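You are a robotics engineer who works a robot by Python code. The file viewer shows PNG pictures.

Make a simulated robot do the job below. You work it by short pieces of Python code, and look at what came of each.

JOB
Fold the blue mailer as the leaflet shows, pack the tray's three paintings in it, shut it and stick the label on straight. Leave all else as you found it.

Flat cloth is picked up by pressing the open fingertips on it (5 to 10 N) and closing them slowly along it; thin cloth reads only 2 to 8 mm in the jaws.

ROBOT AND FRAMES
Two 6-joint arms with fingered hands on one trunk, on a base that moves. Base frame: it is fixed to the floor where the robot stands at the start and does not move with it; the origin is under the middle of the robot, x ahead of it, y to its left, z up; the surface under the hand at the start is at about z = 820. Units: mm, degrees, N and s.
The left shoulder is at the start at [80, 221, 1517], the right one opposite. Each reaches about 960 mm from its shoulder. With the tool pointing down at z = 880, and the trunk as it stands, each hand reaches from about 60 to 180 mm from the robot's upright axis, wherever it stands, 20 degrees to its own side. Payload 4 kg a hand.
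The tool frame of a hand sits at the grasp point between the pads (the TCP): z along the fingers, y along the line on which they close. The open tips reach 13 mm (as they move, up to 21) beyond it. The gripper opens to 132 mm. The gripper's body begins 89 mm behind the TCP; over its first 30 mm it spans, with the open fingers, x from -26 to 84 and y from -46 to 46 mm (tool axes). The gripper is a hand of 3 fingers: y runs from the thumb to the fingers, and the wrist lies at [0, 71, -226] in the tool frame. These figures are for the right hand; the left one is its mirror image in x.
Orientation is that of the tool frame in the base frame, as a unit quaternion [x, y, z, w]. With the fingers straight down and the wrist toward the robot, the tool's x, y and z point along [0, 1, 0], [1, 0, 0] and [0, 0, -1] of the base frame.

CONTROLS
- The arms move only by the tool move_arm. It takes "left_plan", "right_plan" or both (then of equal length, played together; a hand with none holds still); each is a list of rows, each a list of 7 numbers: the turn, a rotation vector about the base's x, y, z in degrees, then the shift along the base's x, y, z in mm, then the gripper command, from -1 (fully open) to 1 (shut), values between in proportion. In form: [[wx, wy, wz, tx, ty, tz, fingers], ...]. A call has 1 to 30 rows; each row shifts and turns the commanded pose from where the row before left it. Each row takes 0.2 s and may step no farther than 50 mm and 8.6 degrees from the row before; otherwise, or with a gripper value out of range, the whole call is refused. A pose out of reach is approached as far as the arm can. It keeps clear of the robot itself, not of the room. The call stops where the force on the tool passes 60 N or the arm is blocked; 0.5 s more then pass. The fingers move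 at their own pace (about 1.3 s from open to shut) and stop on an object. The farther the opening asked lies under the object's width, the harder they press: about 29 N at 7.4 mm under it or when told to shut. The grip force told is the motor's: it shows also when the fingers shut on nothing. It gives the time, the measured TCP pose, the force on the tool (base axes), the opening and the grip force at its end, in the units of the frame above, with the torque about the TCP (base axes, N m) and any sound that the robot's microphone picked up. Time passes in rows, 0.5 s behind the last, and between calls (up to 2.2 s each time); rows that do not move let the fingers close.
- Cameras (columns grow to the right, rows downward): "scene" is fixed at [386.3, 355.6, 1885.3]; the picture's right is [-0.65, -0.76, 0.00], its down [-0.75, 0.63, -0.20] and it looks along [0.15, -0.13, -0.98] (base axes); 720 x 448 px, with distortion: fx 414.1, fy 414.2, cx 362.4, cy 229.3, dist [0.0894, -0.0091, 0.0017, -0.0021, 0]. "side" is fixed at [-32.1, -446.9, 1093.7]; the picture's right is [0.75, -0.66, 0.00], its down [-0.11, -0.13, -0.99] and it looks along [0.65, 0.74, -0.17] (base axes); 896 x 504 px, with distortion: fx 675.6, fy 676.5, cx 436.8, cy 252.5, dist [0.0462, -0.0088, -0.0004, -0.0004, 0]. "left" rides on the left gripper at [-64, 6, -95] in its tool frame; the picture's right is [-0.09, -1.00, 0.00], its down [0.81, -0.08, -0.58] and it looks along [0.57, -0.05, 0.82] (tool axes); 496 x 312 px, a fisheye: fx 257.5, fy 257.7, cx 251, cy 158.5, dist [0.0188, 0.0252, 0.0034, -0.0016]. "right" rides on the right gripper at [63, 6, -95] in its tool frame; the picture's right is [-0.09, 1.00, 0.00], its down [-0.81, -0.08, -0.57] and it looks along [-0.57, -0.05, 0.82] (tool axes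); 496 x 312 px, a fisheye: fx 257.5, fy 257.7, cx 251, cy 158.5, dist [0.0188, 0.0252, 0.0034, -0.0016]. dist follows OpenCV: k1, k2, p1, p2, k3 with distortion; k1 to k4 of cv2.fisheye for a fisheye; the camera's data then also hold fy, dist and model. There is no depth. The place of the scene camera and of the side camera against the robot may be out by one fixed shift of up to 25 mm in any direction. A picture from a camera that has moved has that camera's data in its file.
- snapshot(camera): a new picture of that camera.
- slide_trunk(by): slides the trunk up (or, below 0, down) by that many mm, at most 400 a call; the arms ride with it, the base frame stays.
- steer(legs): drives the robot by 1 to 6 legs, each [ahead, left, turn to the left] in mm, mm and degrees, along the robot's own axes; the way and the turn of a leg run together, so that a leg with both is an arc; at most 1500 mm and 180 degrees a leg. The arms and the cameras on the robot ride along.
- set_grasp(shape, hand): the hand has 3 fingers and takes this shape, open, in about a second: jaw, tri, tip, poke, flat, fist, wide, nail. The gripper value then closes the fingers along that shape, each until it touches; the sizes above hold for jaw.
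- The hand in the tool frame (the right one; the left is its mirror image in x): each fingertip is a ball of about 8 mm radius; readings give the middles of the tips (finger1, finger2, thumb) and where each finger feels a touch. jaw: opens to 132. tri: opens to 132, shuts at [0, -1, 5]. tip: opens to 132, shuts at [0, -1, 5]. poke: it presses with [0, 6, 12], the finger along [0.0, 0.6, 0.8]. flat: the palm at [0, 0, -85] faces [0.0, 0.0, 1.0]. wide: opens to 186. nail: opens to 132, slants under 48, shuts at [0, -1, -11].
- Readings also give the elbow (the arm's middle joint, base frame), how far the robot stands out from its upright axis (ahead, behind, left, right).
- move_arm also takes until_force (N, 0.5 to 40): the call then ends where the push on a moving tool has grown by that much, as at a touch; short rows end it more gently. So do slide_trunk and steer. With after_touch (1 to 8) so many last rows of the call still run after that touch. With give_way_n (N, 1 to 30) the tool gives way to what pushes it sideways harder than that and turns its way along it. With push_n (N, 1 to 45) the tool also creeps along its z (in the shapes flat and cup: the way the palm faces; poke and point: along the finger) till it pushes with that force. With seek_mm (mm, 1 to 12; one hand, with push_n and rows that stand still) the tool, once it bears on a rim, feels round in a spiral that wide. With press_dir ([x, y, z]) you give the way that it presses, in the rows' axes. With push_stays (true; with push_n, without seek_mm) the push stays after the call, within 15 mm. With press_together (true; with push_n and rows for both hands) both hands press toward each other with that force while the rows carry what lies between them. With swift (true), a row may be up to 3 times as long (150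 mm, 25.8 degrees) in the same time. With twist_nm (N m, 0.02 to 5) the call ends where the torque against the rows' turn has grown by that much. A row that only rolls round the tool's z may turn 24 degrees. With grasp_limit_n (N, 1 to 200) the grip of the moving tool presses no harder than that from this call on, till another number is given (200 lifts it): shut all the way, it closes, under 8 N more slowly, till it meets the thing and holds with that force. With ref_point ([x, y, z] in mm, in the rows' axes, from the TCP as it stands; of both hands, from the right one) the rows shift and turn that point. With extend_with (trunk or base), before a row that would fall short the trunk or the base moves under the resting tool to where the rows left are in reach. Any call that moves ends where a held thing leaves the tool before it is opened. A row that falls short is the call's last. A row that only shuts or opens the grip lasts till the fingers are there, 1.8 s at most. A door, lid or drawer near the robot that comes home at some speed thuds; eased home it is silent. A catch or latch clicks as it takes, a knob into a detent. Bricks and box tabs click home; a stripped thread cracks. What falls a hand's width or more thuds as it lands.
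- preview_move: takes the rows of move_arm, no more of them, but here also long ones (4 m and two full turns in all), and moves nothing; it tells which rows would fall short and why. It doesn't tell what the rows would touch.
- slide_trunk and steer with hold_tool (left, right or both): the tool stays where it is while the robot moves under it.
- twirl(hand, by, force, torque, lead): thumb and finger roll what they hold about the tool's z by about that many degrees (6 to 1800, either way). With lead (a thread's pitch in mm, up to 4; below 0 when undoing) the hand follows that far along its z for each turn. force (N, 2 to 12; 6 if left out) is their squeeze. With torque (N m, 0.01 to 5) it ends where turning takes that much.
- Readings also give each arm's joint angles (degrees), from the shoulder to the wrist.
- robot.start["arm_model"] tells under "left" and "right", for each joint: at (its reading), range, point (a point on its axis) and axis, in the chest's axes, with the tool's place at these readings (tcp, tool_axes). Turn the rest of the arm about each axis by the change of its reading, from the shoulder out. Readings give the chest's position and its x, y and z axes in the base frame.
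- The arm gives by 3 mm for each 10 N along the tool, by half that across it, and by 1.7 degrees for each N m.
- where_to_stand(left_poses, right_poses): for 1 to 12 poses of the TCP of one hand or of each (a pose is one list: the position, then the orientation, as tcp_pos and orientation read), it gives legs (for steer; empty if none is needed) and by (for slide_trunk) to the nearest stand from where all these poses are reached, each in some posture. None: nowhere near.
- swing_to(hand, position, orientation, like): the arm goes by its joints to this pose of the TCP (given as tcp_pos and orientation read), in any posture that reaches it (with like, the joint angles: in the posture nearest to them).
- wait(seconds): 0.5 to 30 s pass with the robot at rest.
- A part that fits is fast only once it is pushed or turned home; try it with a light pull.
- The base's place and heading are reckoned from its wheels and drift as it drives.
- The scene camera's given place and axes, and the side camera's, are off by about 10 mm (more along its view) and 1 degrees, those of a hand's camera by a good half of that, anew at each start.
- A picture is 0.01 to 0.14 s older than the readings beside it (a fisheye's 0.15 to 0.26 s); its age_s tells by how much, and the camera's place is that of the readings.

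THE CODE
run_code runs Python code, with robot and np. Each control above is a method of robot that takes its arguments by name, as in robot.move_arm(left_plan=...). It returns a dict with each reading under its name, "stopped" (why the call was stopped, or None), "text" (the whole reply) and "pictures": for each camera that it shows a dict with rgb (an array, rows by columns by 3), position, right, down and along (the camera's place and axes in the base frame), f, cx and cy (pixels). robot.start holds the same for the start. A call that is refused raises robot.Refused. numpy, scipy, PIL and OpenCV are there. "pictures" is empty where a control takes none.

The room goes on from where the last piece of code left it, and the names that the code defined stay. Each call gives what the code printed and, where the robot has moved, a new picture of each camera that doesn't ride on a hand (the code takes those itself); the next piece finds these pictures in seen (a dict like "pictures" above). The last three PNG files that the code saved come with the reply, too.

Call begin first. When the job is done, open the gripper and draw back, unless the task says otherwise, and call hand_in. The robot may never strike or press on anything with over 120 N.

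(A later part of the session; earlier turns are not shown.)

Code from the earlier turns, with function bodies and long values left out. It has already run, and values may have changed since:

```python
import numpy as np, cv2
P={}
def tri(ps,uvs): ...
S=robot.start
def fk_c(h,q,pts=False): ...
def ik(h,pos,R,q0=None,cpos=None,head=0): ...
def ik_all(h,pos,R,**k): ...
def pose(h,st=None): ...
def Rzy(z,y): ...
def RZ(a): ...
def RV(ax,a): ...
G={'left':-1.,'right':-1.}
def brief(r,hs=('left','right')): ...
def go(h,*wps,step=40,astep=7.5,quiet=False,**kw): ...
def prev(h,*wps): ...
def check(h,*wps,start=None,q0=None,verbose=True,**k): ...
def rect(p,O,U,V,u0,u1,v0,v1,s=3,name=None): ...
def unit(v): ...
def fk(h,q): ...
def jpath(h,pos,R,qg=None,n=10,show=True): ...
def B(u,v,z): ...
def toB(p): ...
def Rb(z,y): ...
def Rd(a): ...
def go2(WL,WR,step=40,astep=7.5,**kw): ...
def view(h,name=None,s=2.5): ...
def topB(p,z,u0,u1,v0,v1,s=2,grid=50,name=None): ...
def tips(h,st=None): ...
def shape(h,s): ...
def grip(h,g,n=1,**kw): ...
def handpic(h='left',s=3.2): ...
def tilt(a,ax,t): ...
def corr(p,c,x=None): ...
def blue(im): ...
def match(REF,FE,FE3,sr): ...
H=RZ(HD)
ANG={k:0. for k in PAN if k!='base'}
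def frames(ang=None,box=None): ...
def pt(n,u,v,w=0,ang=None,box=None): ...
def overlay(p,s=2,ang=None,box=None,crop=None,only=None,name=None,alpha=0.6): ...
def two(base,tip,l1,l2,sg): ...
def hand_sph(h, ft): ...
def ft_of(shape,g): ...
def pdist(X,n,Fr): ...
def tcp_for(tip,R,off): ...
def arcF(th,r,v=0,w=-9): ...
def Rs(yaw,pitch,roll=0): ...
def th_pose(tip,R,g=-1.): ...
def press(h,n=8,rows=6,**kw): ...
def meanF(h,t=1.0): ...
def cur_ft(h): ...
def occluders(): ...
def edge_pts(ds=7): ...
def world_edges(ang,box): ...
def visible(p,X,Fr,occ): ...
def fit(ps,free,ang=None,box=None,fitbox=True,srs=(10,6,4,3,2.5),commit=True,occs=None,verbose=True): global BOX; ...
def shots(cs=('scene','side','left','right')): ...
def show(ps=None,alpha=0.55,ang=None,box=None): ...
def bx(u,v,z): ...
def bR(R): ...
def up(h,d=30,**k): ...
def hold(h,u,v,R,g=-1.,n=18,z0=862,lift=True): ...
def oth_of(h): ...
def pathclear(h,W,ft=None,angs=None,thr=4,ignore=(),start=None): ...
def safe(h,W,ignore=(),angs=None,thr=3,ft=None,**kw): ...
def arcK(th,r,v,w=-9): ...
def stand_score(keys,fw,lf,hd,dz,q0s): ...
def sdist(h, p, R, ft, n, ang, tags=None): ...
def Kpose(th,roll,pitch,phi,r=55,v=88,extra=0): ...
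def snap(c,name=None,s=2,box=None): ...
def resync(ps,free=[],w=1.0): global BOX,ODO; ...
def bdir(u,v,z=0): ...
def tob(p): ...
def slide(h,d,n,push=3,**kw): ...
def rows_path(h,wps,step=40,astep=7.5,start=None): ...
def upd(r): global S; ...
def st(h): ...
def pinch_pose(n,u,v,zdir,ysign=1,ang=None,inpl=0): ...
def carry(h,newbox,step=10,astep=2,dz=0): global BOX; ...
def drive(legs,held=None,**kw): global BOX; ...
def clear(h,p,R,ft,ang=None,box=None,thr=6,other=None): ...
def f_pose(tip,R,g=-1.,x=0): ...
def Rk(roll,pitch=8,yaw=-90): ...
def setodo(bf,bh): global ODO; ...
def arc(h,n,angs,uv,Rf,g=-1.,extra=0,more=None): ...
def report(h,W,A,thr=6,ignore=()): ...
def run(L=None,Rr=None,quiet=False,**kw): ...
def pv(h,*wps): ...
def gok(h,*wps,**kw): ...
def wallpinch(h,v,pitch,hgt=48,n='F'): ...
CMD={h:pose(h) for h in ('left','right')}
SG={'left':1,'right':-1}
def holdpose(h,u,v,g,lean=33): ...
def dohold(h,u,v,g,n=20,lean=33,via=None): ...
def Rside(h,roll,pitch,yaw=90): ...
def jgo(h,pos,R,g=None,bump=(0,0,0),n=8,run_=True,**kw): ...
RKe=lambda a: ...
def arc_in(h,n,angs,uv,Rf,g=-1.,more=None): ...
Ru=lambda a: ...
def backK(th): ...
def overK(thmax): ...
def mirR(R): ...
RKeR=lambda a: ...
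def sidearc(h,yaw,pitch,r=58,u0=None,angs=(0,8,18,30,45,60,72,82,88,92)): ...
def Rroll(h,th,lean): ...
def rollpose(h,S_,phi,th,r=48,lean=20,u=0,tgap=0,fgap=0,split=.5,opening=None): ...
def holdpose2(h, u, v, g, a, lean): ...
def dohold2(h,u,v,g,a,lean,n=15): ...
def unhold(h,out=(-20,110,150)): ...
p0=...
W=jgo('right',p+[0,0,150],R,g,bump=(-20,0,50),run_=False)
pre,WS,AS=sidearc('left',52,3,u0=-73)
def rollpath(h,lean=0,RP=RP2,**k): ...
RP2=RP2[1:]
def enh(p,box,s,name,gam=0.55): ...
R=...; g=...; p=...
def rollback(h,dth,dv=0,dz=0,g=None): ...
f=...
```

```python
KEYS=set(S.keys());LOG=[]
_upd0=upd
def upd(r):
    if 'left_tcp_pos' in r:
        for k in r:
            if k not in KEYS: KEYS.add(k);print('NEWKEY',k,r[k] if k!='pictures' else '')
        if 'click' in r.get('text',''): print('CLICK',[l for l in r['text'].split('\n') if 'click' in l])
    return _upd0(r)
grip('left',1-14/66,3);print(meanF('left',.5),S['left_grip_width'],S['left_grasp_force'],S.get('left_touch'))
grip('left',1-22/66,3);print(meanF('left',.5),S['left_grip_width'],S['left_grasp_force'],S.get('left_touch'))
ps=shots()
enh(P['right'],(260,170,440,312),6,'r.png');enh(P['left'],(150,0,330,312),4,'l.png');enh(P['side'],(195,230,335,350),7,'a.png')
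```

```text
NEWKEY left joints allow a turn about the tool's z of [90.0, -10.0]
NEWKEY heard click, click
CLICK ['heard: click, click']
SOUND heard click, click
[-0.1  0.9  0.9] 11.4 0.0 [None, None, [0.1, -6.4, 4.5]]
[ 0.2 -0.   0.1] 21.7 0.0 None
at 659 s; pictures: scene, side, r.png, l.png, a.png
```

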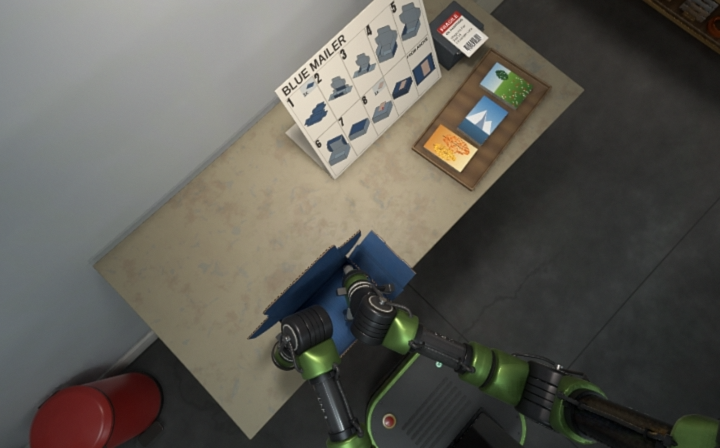

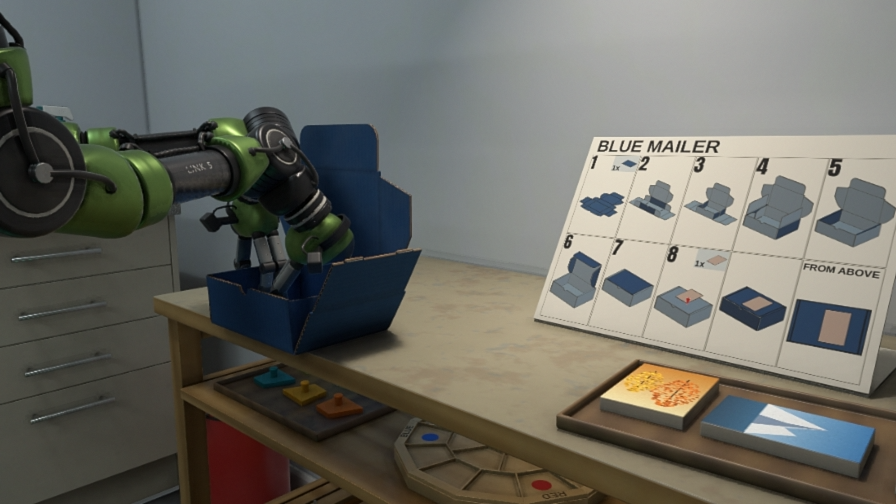

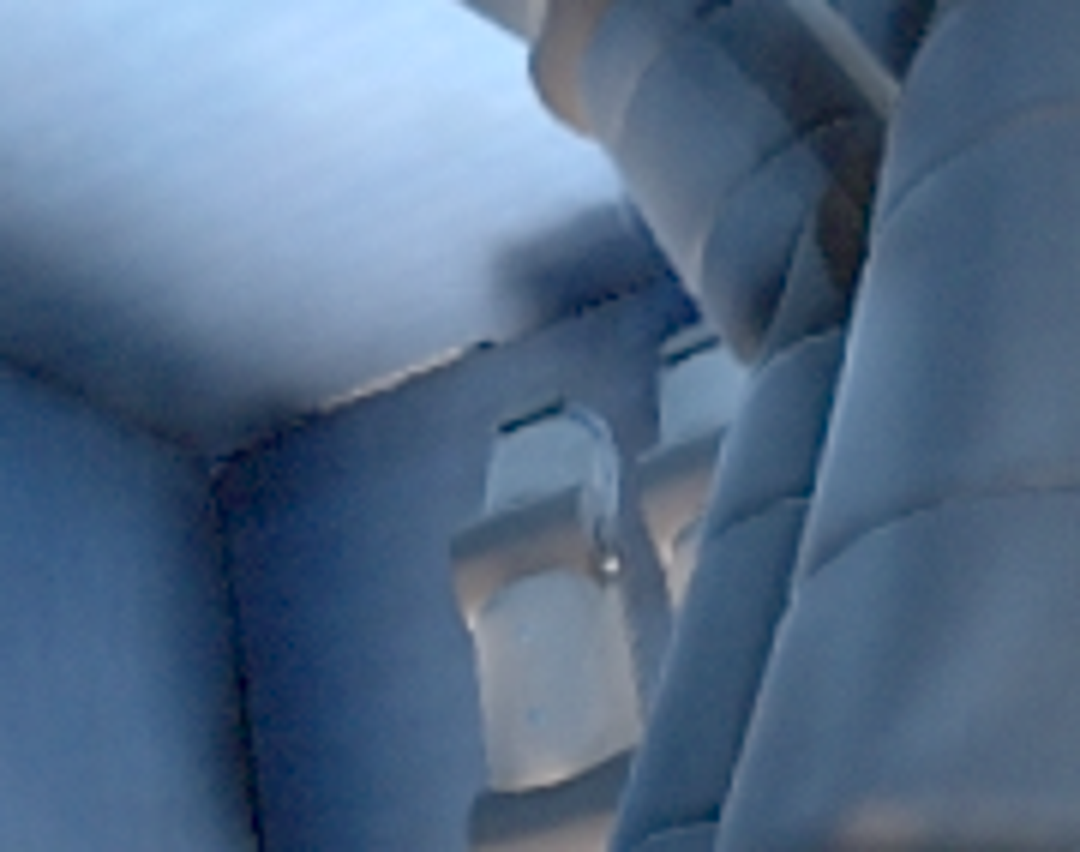

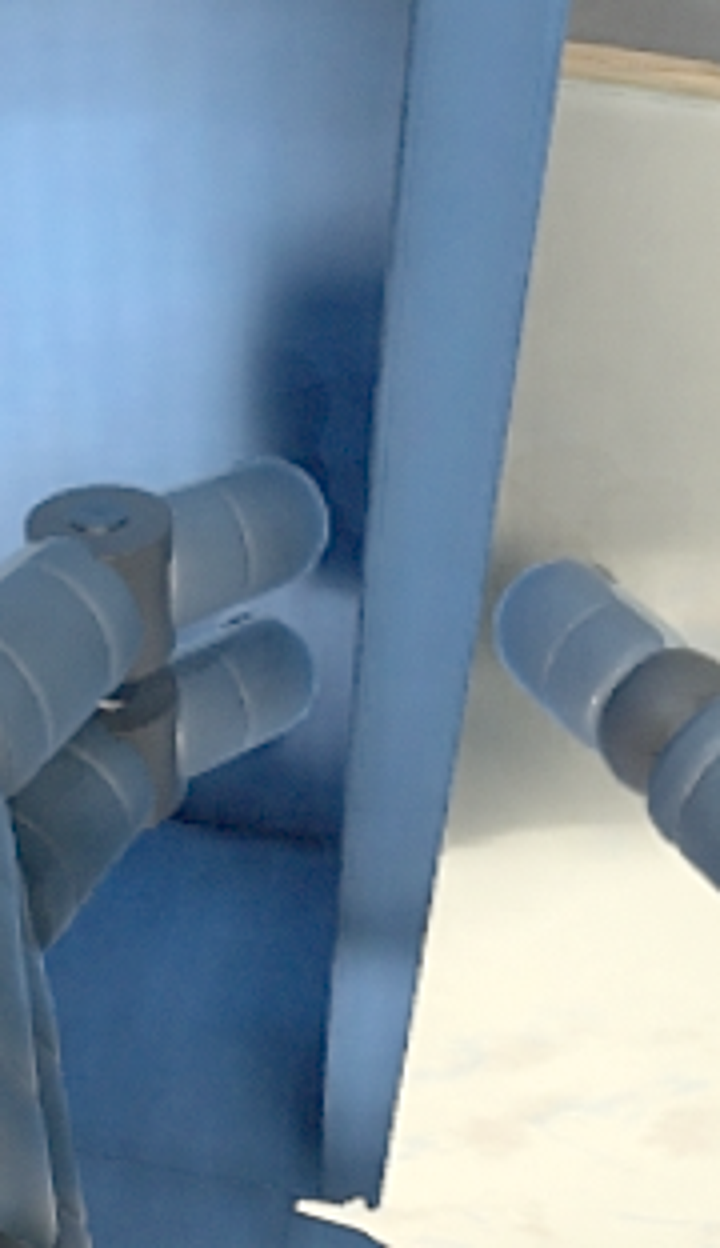

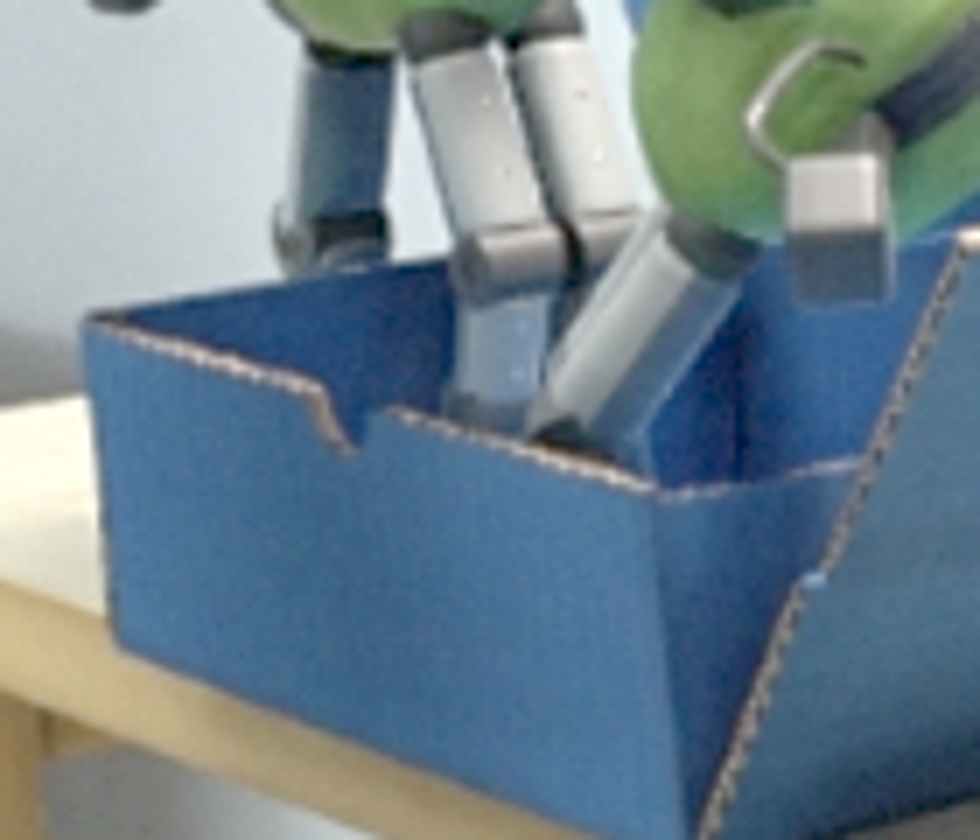

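```python
ANG.update(SL=90,ML=90,IL=90,eFL=90,eKL=90)
grip('left',1-40/66,2)
p,R=CMD['left'];safe('left',[(p+bdir(0,5,30),R),(p+bdir(0,12,90),R),(p+bdir(-20,110,130),R)],ignore=('SL','ML','IL','eFL','eKL'),step=15)
ps=shots();fit(ps,['F','K','SR']);
p,R=pose('right')
try: go('right',(p+[0,0,12],R),step=4,quiet=True)
except RuntimeError as e: print(e)
p,R=pose('right');safe('right',[(p+bdir(0,5,150),R)],ignore=('base','table'),step=25,thr=1)
RS=Rside('right',0,3,55)
WS,AS=arc('right','SR',[48,60,72,82,88,91],(-45,-108.5-56),RS,g=-0.8)
p0=(WS[0][0]+bdir(-40,-70,75),RS,-0.8)
W=jgo('right',p0[0],p0[1],-0.8,bump=(-30,-20,70),run_=False)
print(pathclear('right',W,None,None,5,()),pv('right',*W,*WS))
safe('right',W,step=35)
p,R,g=holdpose2('left',2,47,0,55,12)
print(clear('left',p,R,ft_of('jaw',g),thr=8))
W=jgo('left',p+[0,0,130],R,g,bump=(0,0,20),run_=False)
print(pathclear('left',W,None,None,3,()),pv('left',*W))
safe('left',W,step=35)
ps=shots();fit(ps,['F','K','SR']);show()
```

```text
left hand would fall short: row 2, 3 (row 2: joint 5 at its end (1 is at the shoulder); short by 21.0 mm and 0.0 degrees; the last pose is in reach with the trunk moved by 50.0 mm; with extend_with the robot looks for a place from which the rows are in reach)
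left fingertips at the last pose, as now bent (base frame): [[380.0, 575.0, 978.0], [404.0, 576.0, 978.0], [389.0, 632.0, 973.0]]
left maxerr 16.1 at 4/6 min [ -23.   11.   85.  -39. -115. -101.] max [ -11.   17.  108.  -35. -111.  -78.] end [ -11.   11.  108.  -39. -115. -101.] jump 5.0
Traceback (most recent call last):
  File "code115", line 3, in <module>
    p,R=CMD['left'];safe('left',[(p+bdir(0,5,30),R),(p+bdir(0,12,90),R),(p+bdir(-20,110,130),R)],ignore=('SL','ML','IL','eFL','eKL'),step=15)
                    ~~~~^^^^^^^^^^^^^^^^^^^^^^^^^^^^^^^^^^^^^^^^^^^^^^^^^^^^^^^^^^^^^^^^^^^^^^^^^^^^^^^^^^^^^^^^^^^^^^^^^^^^^^^^^^^^^^^^^^^^^
  File "code34", line 18, in safe
    kw.setdefault('quiet',True);r=gok(h,*W,**kw)
                                  ~~~^^^^^^^^^^^
  File "code68", line 16, in gok
    if t: print(t);check(h,*wps);raise RuntimeError('path out of reach, not run')
                                 ^^^^^^^^^^^^^^^^^^^^^^^^^^^^^^^^^^^^^^^^^^^^^^^^
RuntimeError: path out of reach, not run
at 660 s; pictures: scene, side
```

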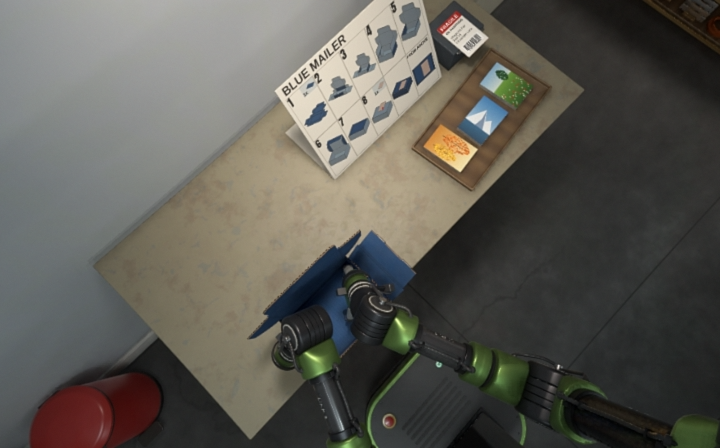

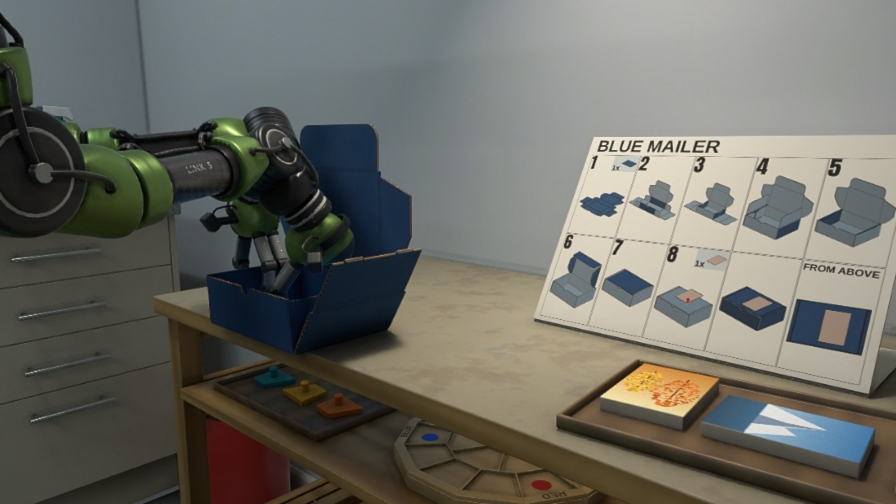

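```python
p,R=CMD['left'];Q=lambda a:RV(bdir(0,1),-a)
safe('left',[(p+bdir(0,3,30),Q(8)@R),(p+bdir(-10,8,85),Q(22)@R),(p+bdir(-20,110,130),Q(28)@R)],ignore=('SL','ML','IL','eFL','eKL'),step=15)
ps=shots();fit(ps,['F','K','SR']);
p,R=pose('right')
try: go('right',(p+[0,0,12],R),step=4,quiet=True)
except RuntimeError as e: print(e)
p,R=pose('right');safe('right',[(p+bdir(0,5,150),R)],ignore=('base','table'),step=25,thr=1)
RS=Rside('right',0,3,55)
WS,AS=arc('right','SR',[48,60,72,82,88,91],(-45,-108.5-56),RS,g=-0.8)
p0=(WS[0][0]+bdir(-40,-70,75),RS,-0.8)
W=jgo('right',p0[0],p0[1],-0.8,bump=(-30,-20,70),run_=False)
print(pathclear('right',W,None,None,5,()),pv('right',*W,*WS))
safe('right',W,step=35)
p,R,g=holdpose2('left',2,47,0,55,12)
print(clear('left',p,R,ft_of('jaw',g),thr=8))
W=jgo('left',p+[0,0,130],R,g,bump=(0,0,20),run_=False)
print(pathclear('left',W,None,None,3,()),pv('left',*W))
safe('left',W,step=35)
ps=shots();fit(ps,['F','K','SR']);show()
```

```text
fit box [-71.8  26.1  -1.4] {'F': 87.2, 'K': 88.6, 'SR': 56.8} med 0.41 n 854
NEWKEY right joints allow a turn about the tool's z of [80.0, -40.0]
{} None
{'base:f3': 1.0, 'base:t3': 2.0, 'SL:cam': 7.0, 'ML:t1': 7.0, 'ML:cam': 7.0, 'IL:t1': 4.0, 'IL:t2': 5.0, 'table:f3': 3.0, 'table:t3': 4.0}
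{} None
fit box [-73.   24.1  -1.4] {'F': 87.7, 'K': 88.2, 'SR': 56.6} med 0.30 n 1024
at 673 s; pictures: scene, side, a.png, l.png, r.png
```

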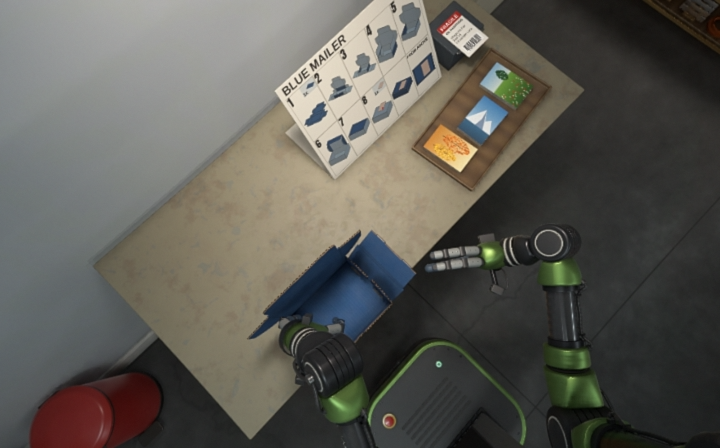

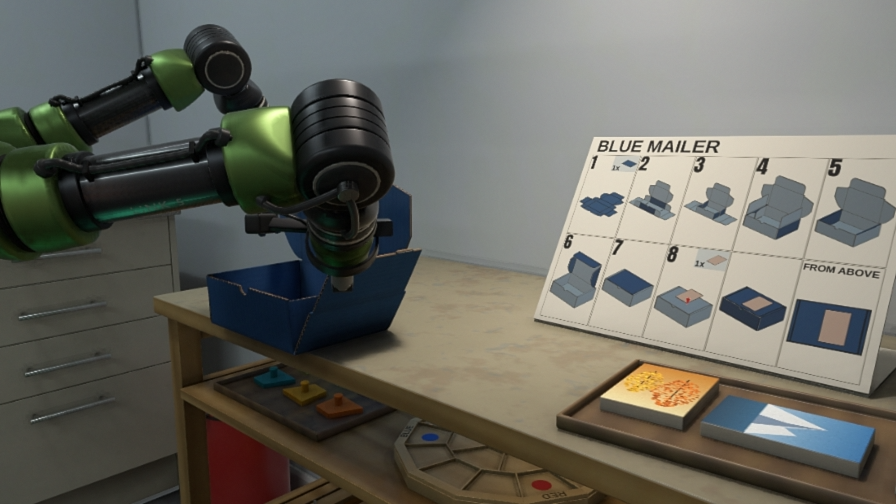

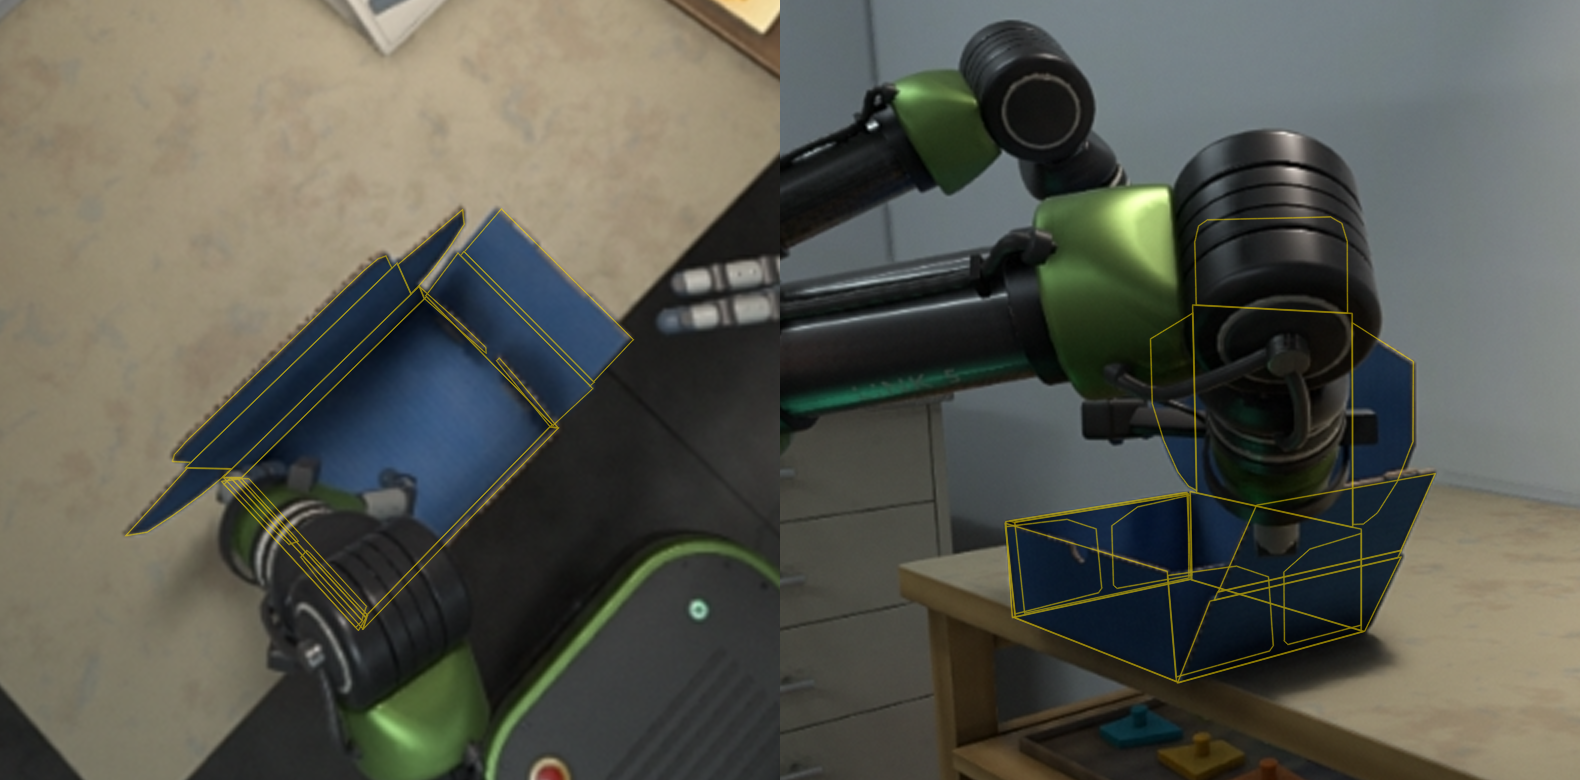

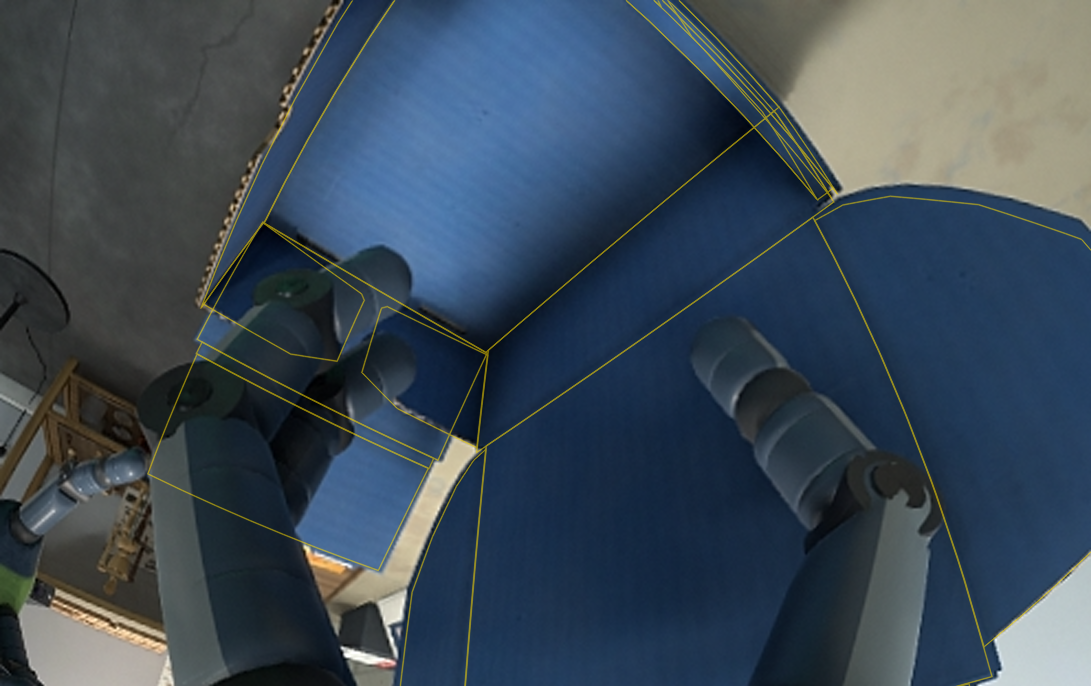

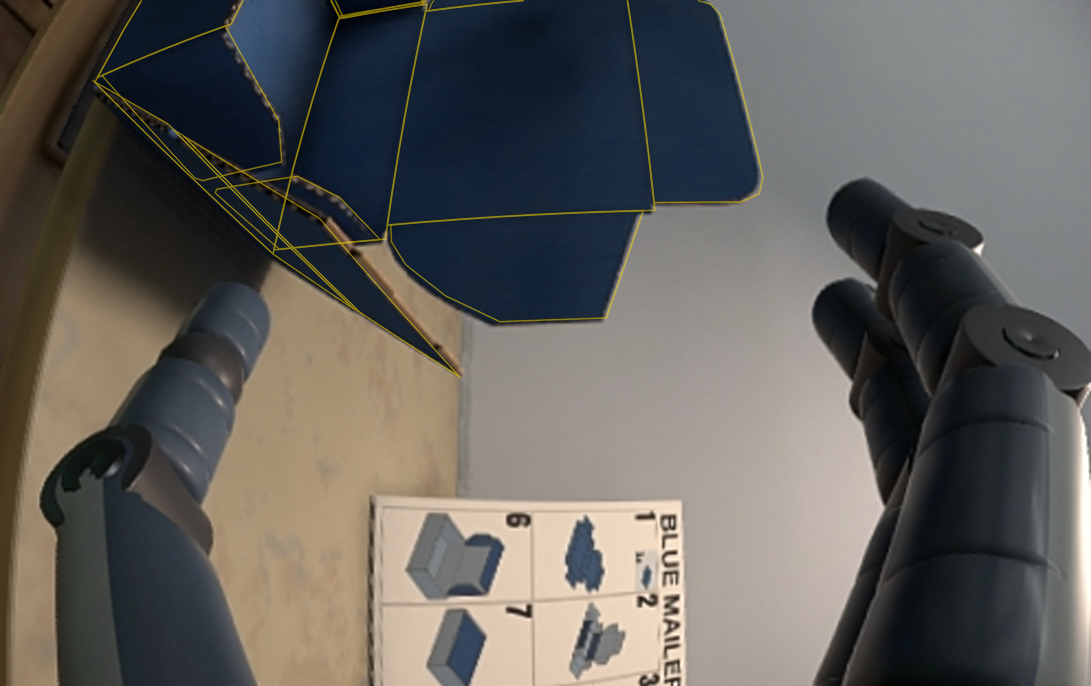

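```python
BOX=np.array([-73.0,24.8,-1.4])
dohold2('left',2,45,0,55,12,n=18)
WS,AS=arc('right','SR',[48,60,72,82,88,91],(-45,-108.5-56),RS,g=-0.8)
safe('right',[(WS[0][0]+bdir(-10,-35,5),RS,-0.8),WS[0]],step=12,ignore=('SR',))
gok('right',*WS[1:],step=4,quiet=True);print(meanF('right',.5),S.get('right_touch'))
ANG.update(SR=90.5,eFR=89,eKR=89)
WR_,AR_,IR_=rollpath('right',0,RP=RP2,r=49,tgap=0.8)
tr,_=arc('right','SR',[90],(-25,-108.5-55),Rroll('right',-4,15),g=-0.6)
tr2,_=arc('right','SR',[90.5],(0,-108.5-54),Rroll('right',0,0),g=1-57/66)
print(pathclear('right',tr+tr2,None,None,3,('eFR','eKR')))
t=pv('right',*tr,*tr2,*WR_);print(t)
assert not t
gok('right',*tr,*tr2,step=6,astep=4,quiet=True,grasp_limit_n=200);print(meanF('right',.5),S.get('right_touch'))
for w,a in zip(WR_[:7],AR_[:7]):
    gok('right',w,step=4,astep=3,quiet=True);f=meanF('right',.5)
    print([round(v) for v in a.values()],f,S.get('right_touch'),S['right_grip_width'],S['right_grasp_force'])
    if np.linalg.norm(f)>8: break
ANG.update(a);ps=shots();show()
```

```text
NEWKEY left_still pressing with 18
left [[-33.0, 30.0, 834.0], [-19.0, 10.0, 838.0], [40.0, 67.0, 835.0]] F [-2.   3.3 18.3] [[-16.2, 40.8, 13.9], None, [-4.9, -45.6, 14.2]]
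[-0.2 -3.8 -1. ] [None, None, [5.5, -75.5, 11.0]]
{'SR:t3': (0.0, 0), 'MR:t3': (2.0, 1), 'IR:f3': (-0.0, 1)}
None
[-0.3 -4.4  0.7] [None, None, [4.7, -44.3, 13.8]]
[91, 11, 11] [-0.6 -1.4  0.1] [[16.0, 39.9, 14.4], None, None] 60.7 0.0
[91, 22, 22] [-0.  -1.7  0.4] [[14.8, 39.9, 13.9], None, None] 62.8 0.0
[91, 34, 34] [ 0.6 -0.9  1.9] [[14.9, 40.9, 15.5], None, None] 62.1 0.1
[91, 45, 45] [ 0.3 -2.3  2.4] [None, [-10.5, 35.1, 14.1], [0.2, -30.1, 8.6]] 54.7 0.4
[91, 56, 56] [-0.7 -0.3  2.2] [[12.3, 30.0, 9.9], [-12.5, 30.0, 11.1], None] 53.5 0.0
[91, 68, 68] [-0.1 -1.7  3.2] [[10.6, 22.0, 8.2], [-12.0, 22.2, 8.6], [-0.6, -21.5, 7.4]] 39.3 1.0
[91, 75, 75] [ 0.9 -0.9  1.9] [[11.4, 16.1, 6.9], [-12.0, 15.6, 6.3], [0.2, -16.8, 6.0]] 29.7 0.7
at 704 s; pictures: scene, side, a.png, l.png, r.png
```

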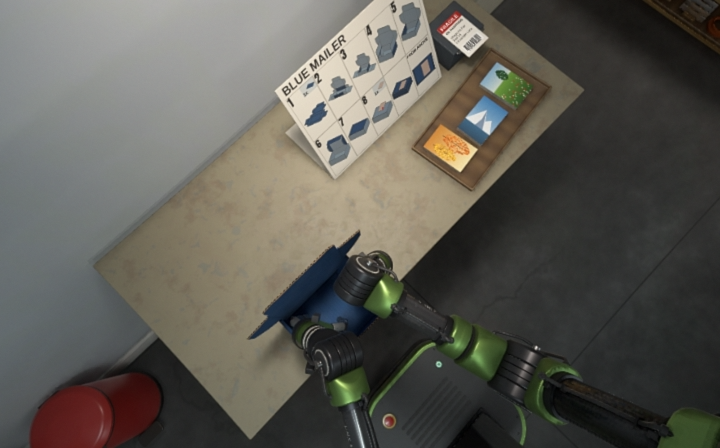

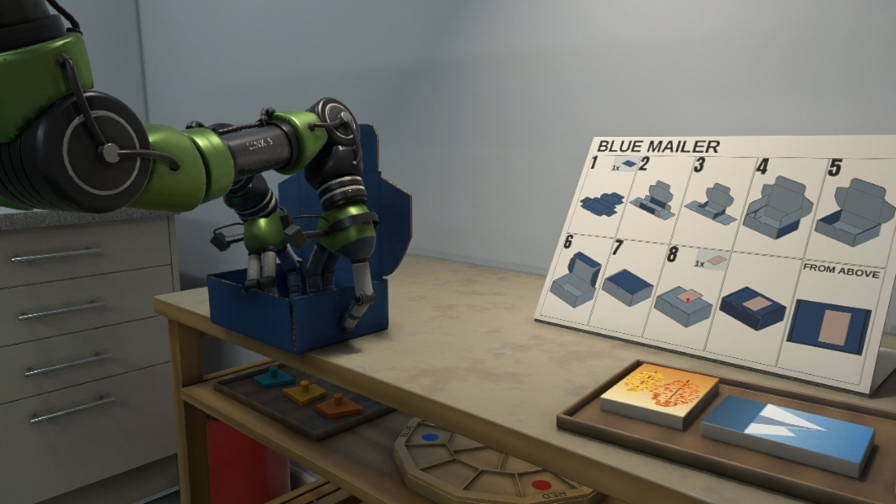

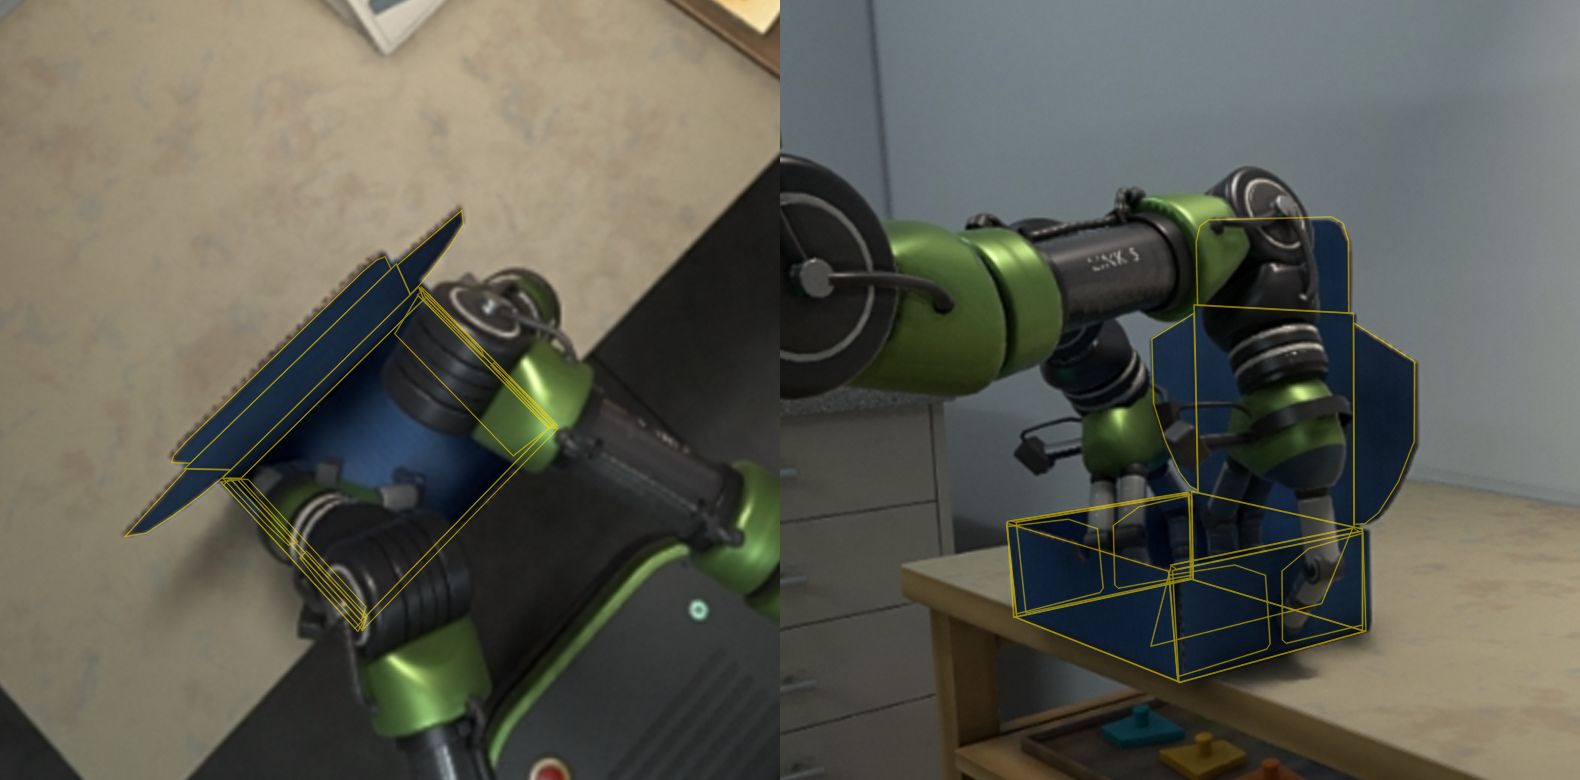

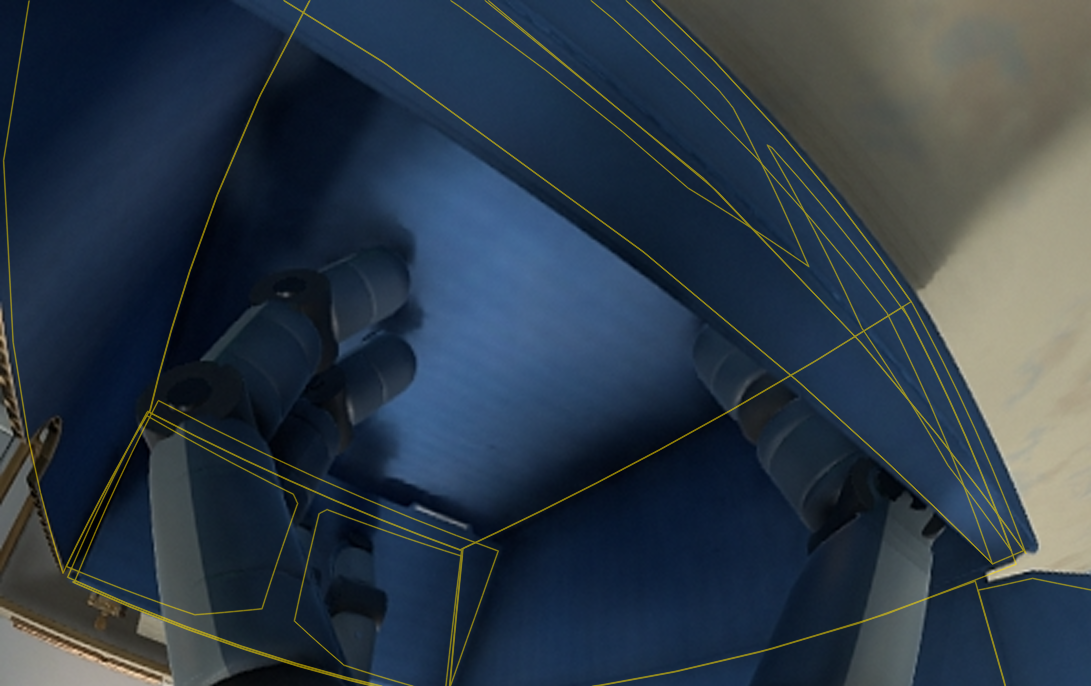

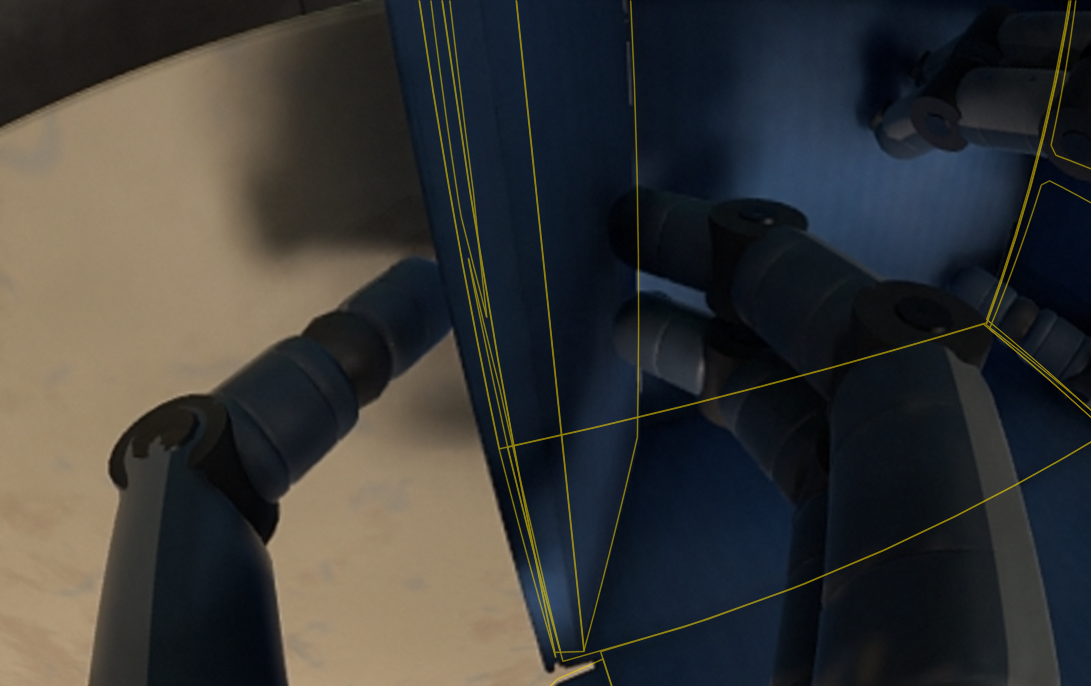

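```python
p,R,g=WR_[7]
gok('right',(p+[0,0,1.5],RV(bdir(1,0),-3)@R,1-23/66),step=2,astep=2,quiet=True);f=meanF('right',.5);print(f,S['right_grip_width'],S['right_grasp_force'])
f=rollback('right',1.5,1,0,g=1.)
for i in range(9):
    f=rollback('right',2.5,float(np.clip(-f[1]*0.3,-2,2)),-0.3,g=1.)
    if S['right_grip_width']<15.6 or np.linalg.norm(f)>15: break
ps=shots()
enh(P['left'],(100,170,280,312),6,'l.png');enh(P['right'],(150,0,330,312),4,'r.png');enh(P['side'],(260,240,400,360),7,'a.png')
```

```text
[-0.6  1.3  6.2] 23.6 5.5
[-1.6  2.2  2.8] w 24.0 gf 28.9 [   0.9 -101.1  853.7] [[11.4, 11.5, 4.5], [-11.9, 13.1, 5.3], [-1.4, -9.8, 2.8]]
[ 2.5 -1.5  0.2] w 22.1 gf 29.2 [   1.  -100.7  852.4] [[11.0, 10.3, 4.4], [-11.7, 9.8, 4.2], [-0.3, -9.7, 3.4]]
[ 1.8 -1.6  0.7] w 20.4 gf 28.7 [  -0.1 -103.7  852.9] [[10.7, 8.0, 2.9], [-12.7, 9.2, 3.7], [0.3, -9.0, 3.5]]
[ 1.7 -5.9  0.3] w 15.8 gf 28.7 [   1.7 -103.7  852.8] [[10.7, 4.2, 1.0], [-12.2, 4.1, 1.0], [0.3, -7.0, 3.1]]
[ 0.4 -1.7 -0.1] w 14.8 gf 29.7 [   0.4 -105.3  853.2] [[11.6, 3.9, 1.3], [-11.9, 4.7, 1.2], [-0.5, -6.0, 3.3]]
at 715 s; pictures: scene, side, l.png, r.png, a.png
```

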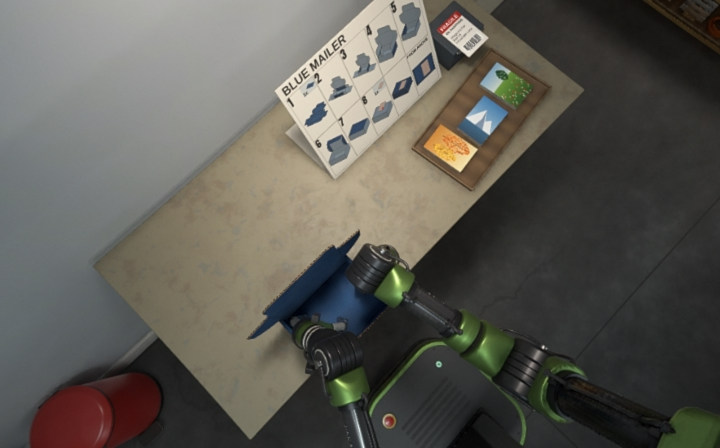

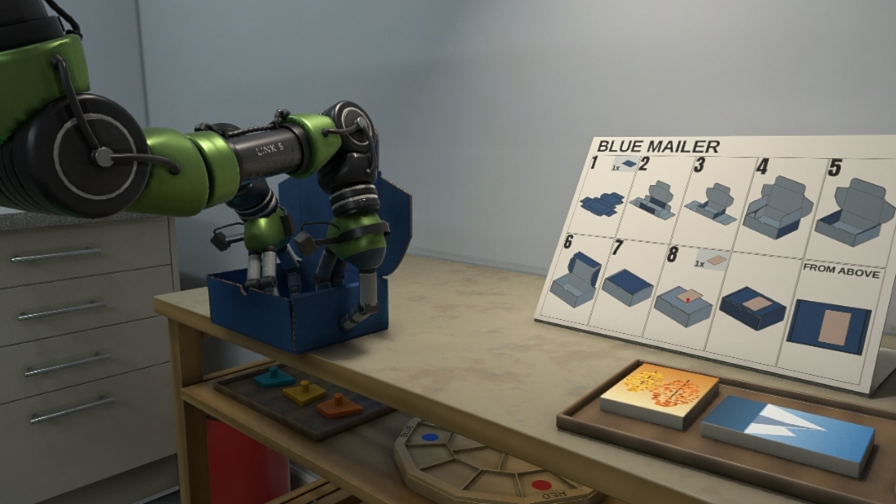

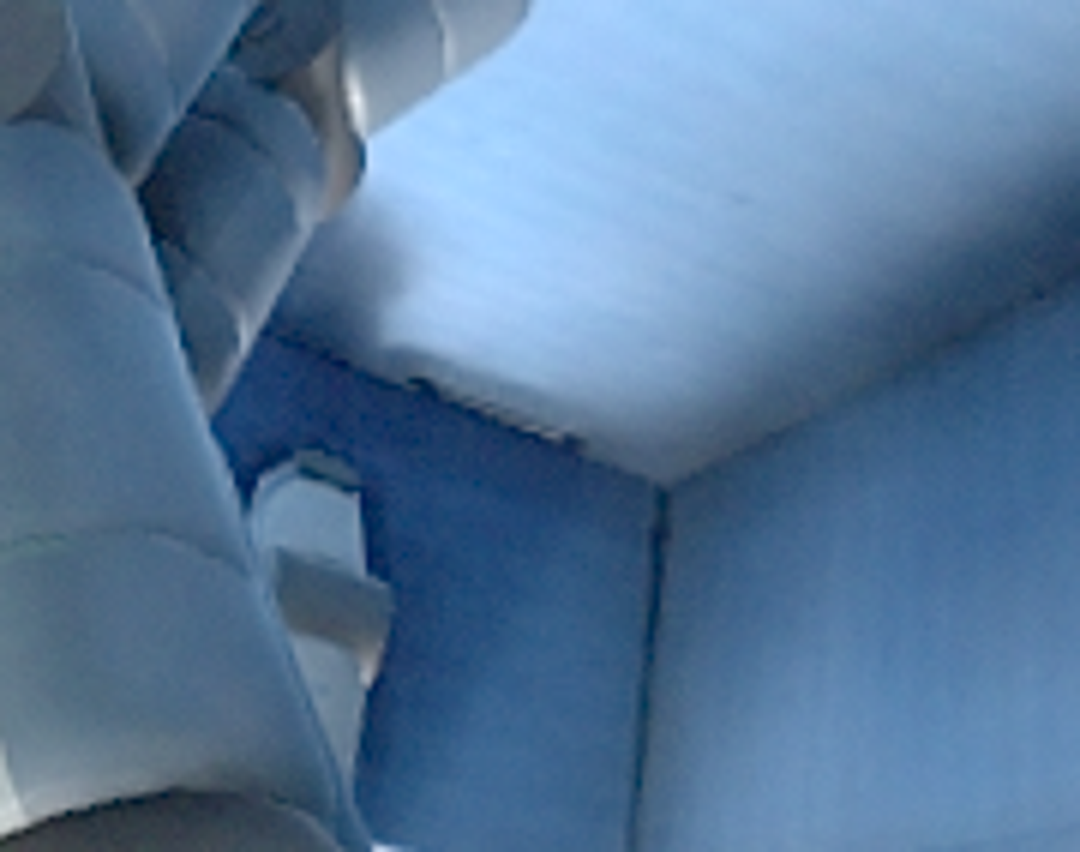

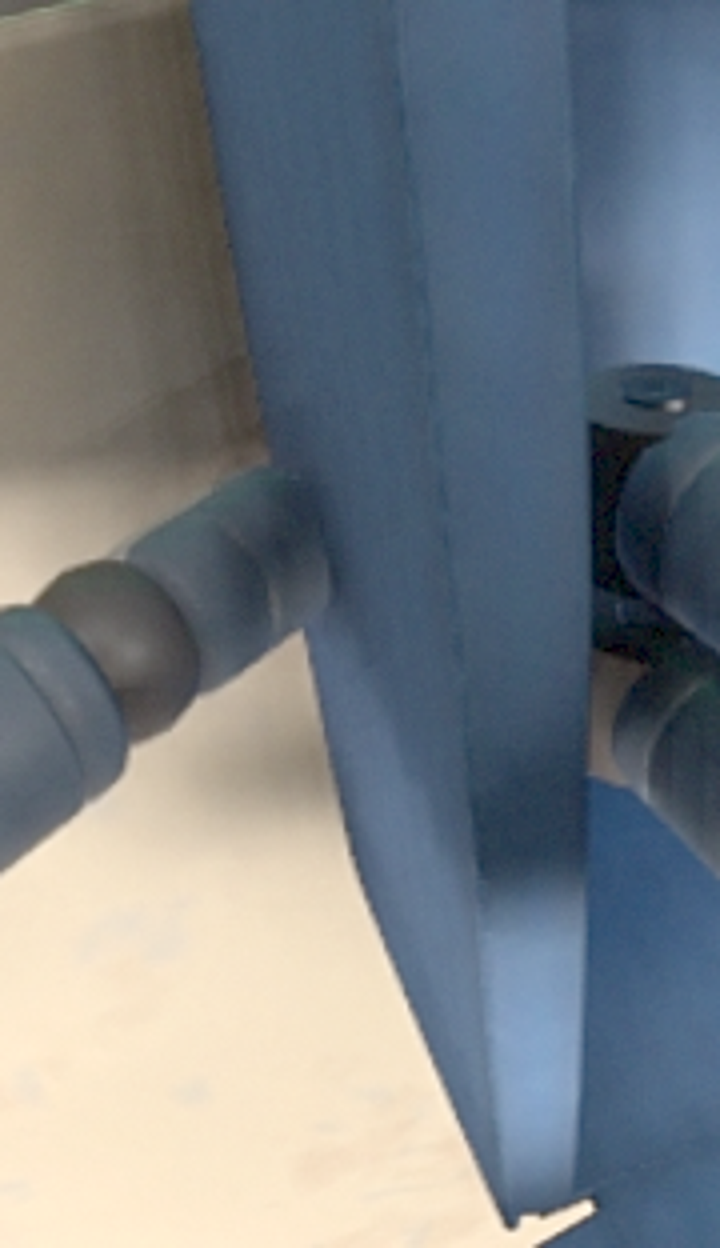

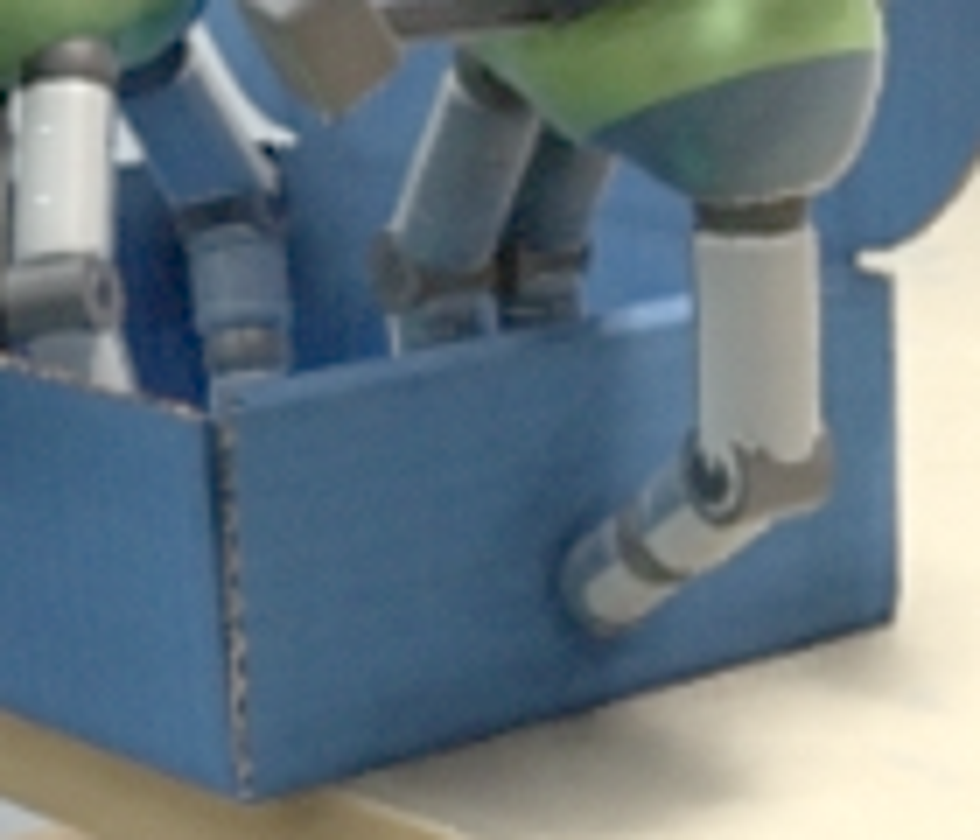

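```python
for i in range(3):
    f=rollback('right',-4,float(np.clip(-f[1]*0.3,-2,2)),0,g=1.)
    if np.linalg.norm(f)>15: break
grip('right',1-14/66,3);print(meanF('right',.5),S['right_grip_width'],S['right_grasp_force'],S.get('right_touch'))
grip('right',1-20/66,3);print(meanF('right',.5),S['right_grip_width'],S['right_grasp_force'],S.get('right_touch'))
ps=shots()
enh(P['left'],(100,170,280,312),6,'l.png');enh(P['right'],(150,0,330,312),4,'r.png');enh(P['side'],(260,240,400,360),7,'a.png')
```

```text
[ 1.  -0.8  0.1] w 14.7 gf 28.9 [   0.5 -105.1  852.8] [[10.7, 4.0, 0.5], [-11.7, 4.5, 0.5], [0.1, -5.9, 2.8]]
[-0.5 -2.4 -0.1] w 14.8 gf 28.8 [   0.9 -105.1  852.5] [[10.4, 3.8, 1.3], [-12.2, 4.3, 1.4], [0.5, -6.1, 3.2]]
[ 1.4 -1.6  0.4] w 15.1 gf 29.2 [   0.7 -104.8  852.3] [[11.0, 3.6, 0.7], [-12.0, 3.1, 1.6], [0.0, -6.2, 3.2]]
NEWKEY stopped in row 3 (right hand) the held thing left the tool; the commanded pose is now the measured one
CLICK ['heard: click, click, click, click']
SOUND heard click, click, click, click
Traceback (most recent call last):
  File "code119", line 4, in <module>
    grip('right',1-14/66,3);print(meanF('right',.5),S['right_grip_width'],S['right_grasp_force'],S.get('right_touch'))
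    ~~~~^^^^^^^^^^^^^^^^^^^
  File "code19", line 7, in grip
    return run(rows if h=='left' else None,rows if h=='right' else None,quiet=True,**kw)
  File "code68", line 7, in run
    if r['stopped'] and 'until_force' not in kw and 'twist_nm' not in kw: raise RuntimeError('stopped: '+r['stopped'])
                                                                          ^^^^^^^^^^^^^^^^^^^^^^^^^^^^^^^^^^^^^^^^^^^^
RuntimeError: stopped: stopped in row 3 (right hand): the held thing left the tool; the commanded pose is now the measured one
at 722 s; pictures: scene, side
```

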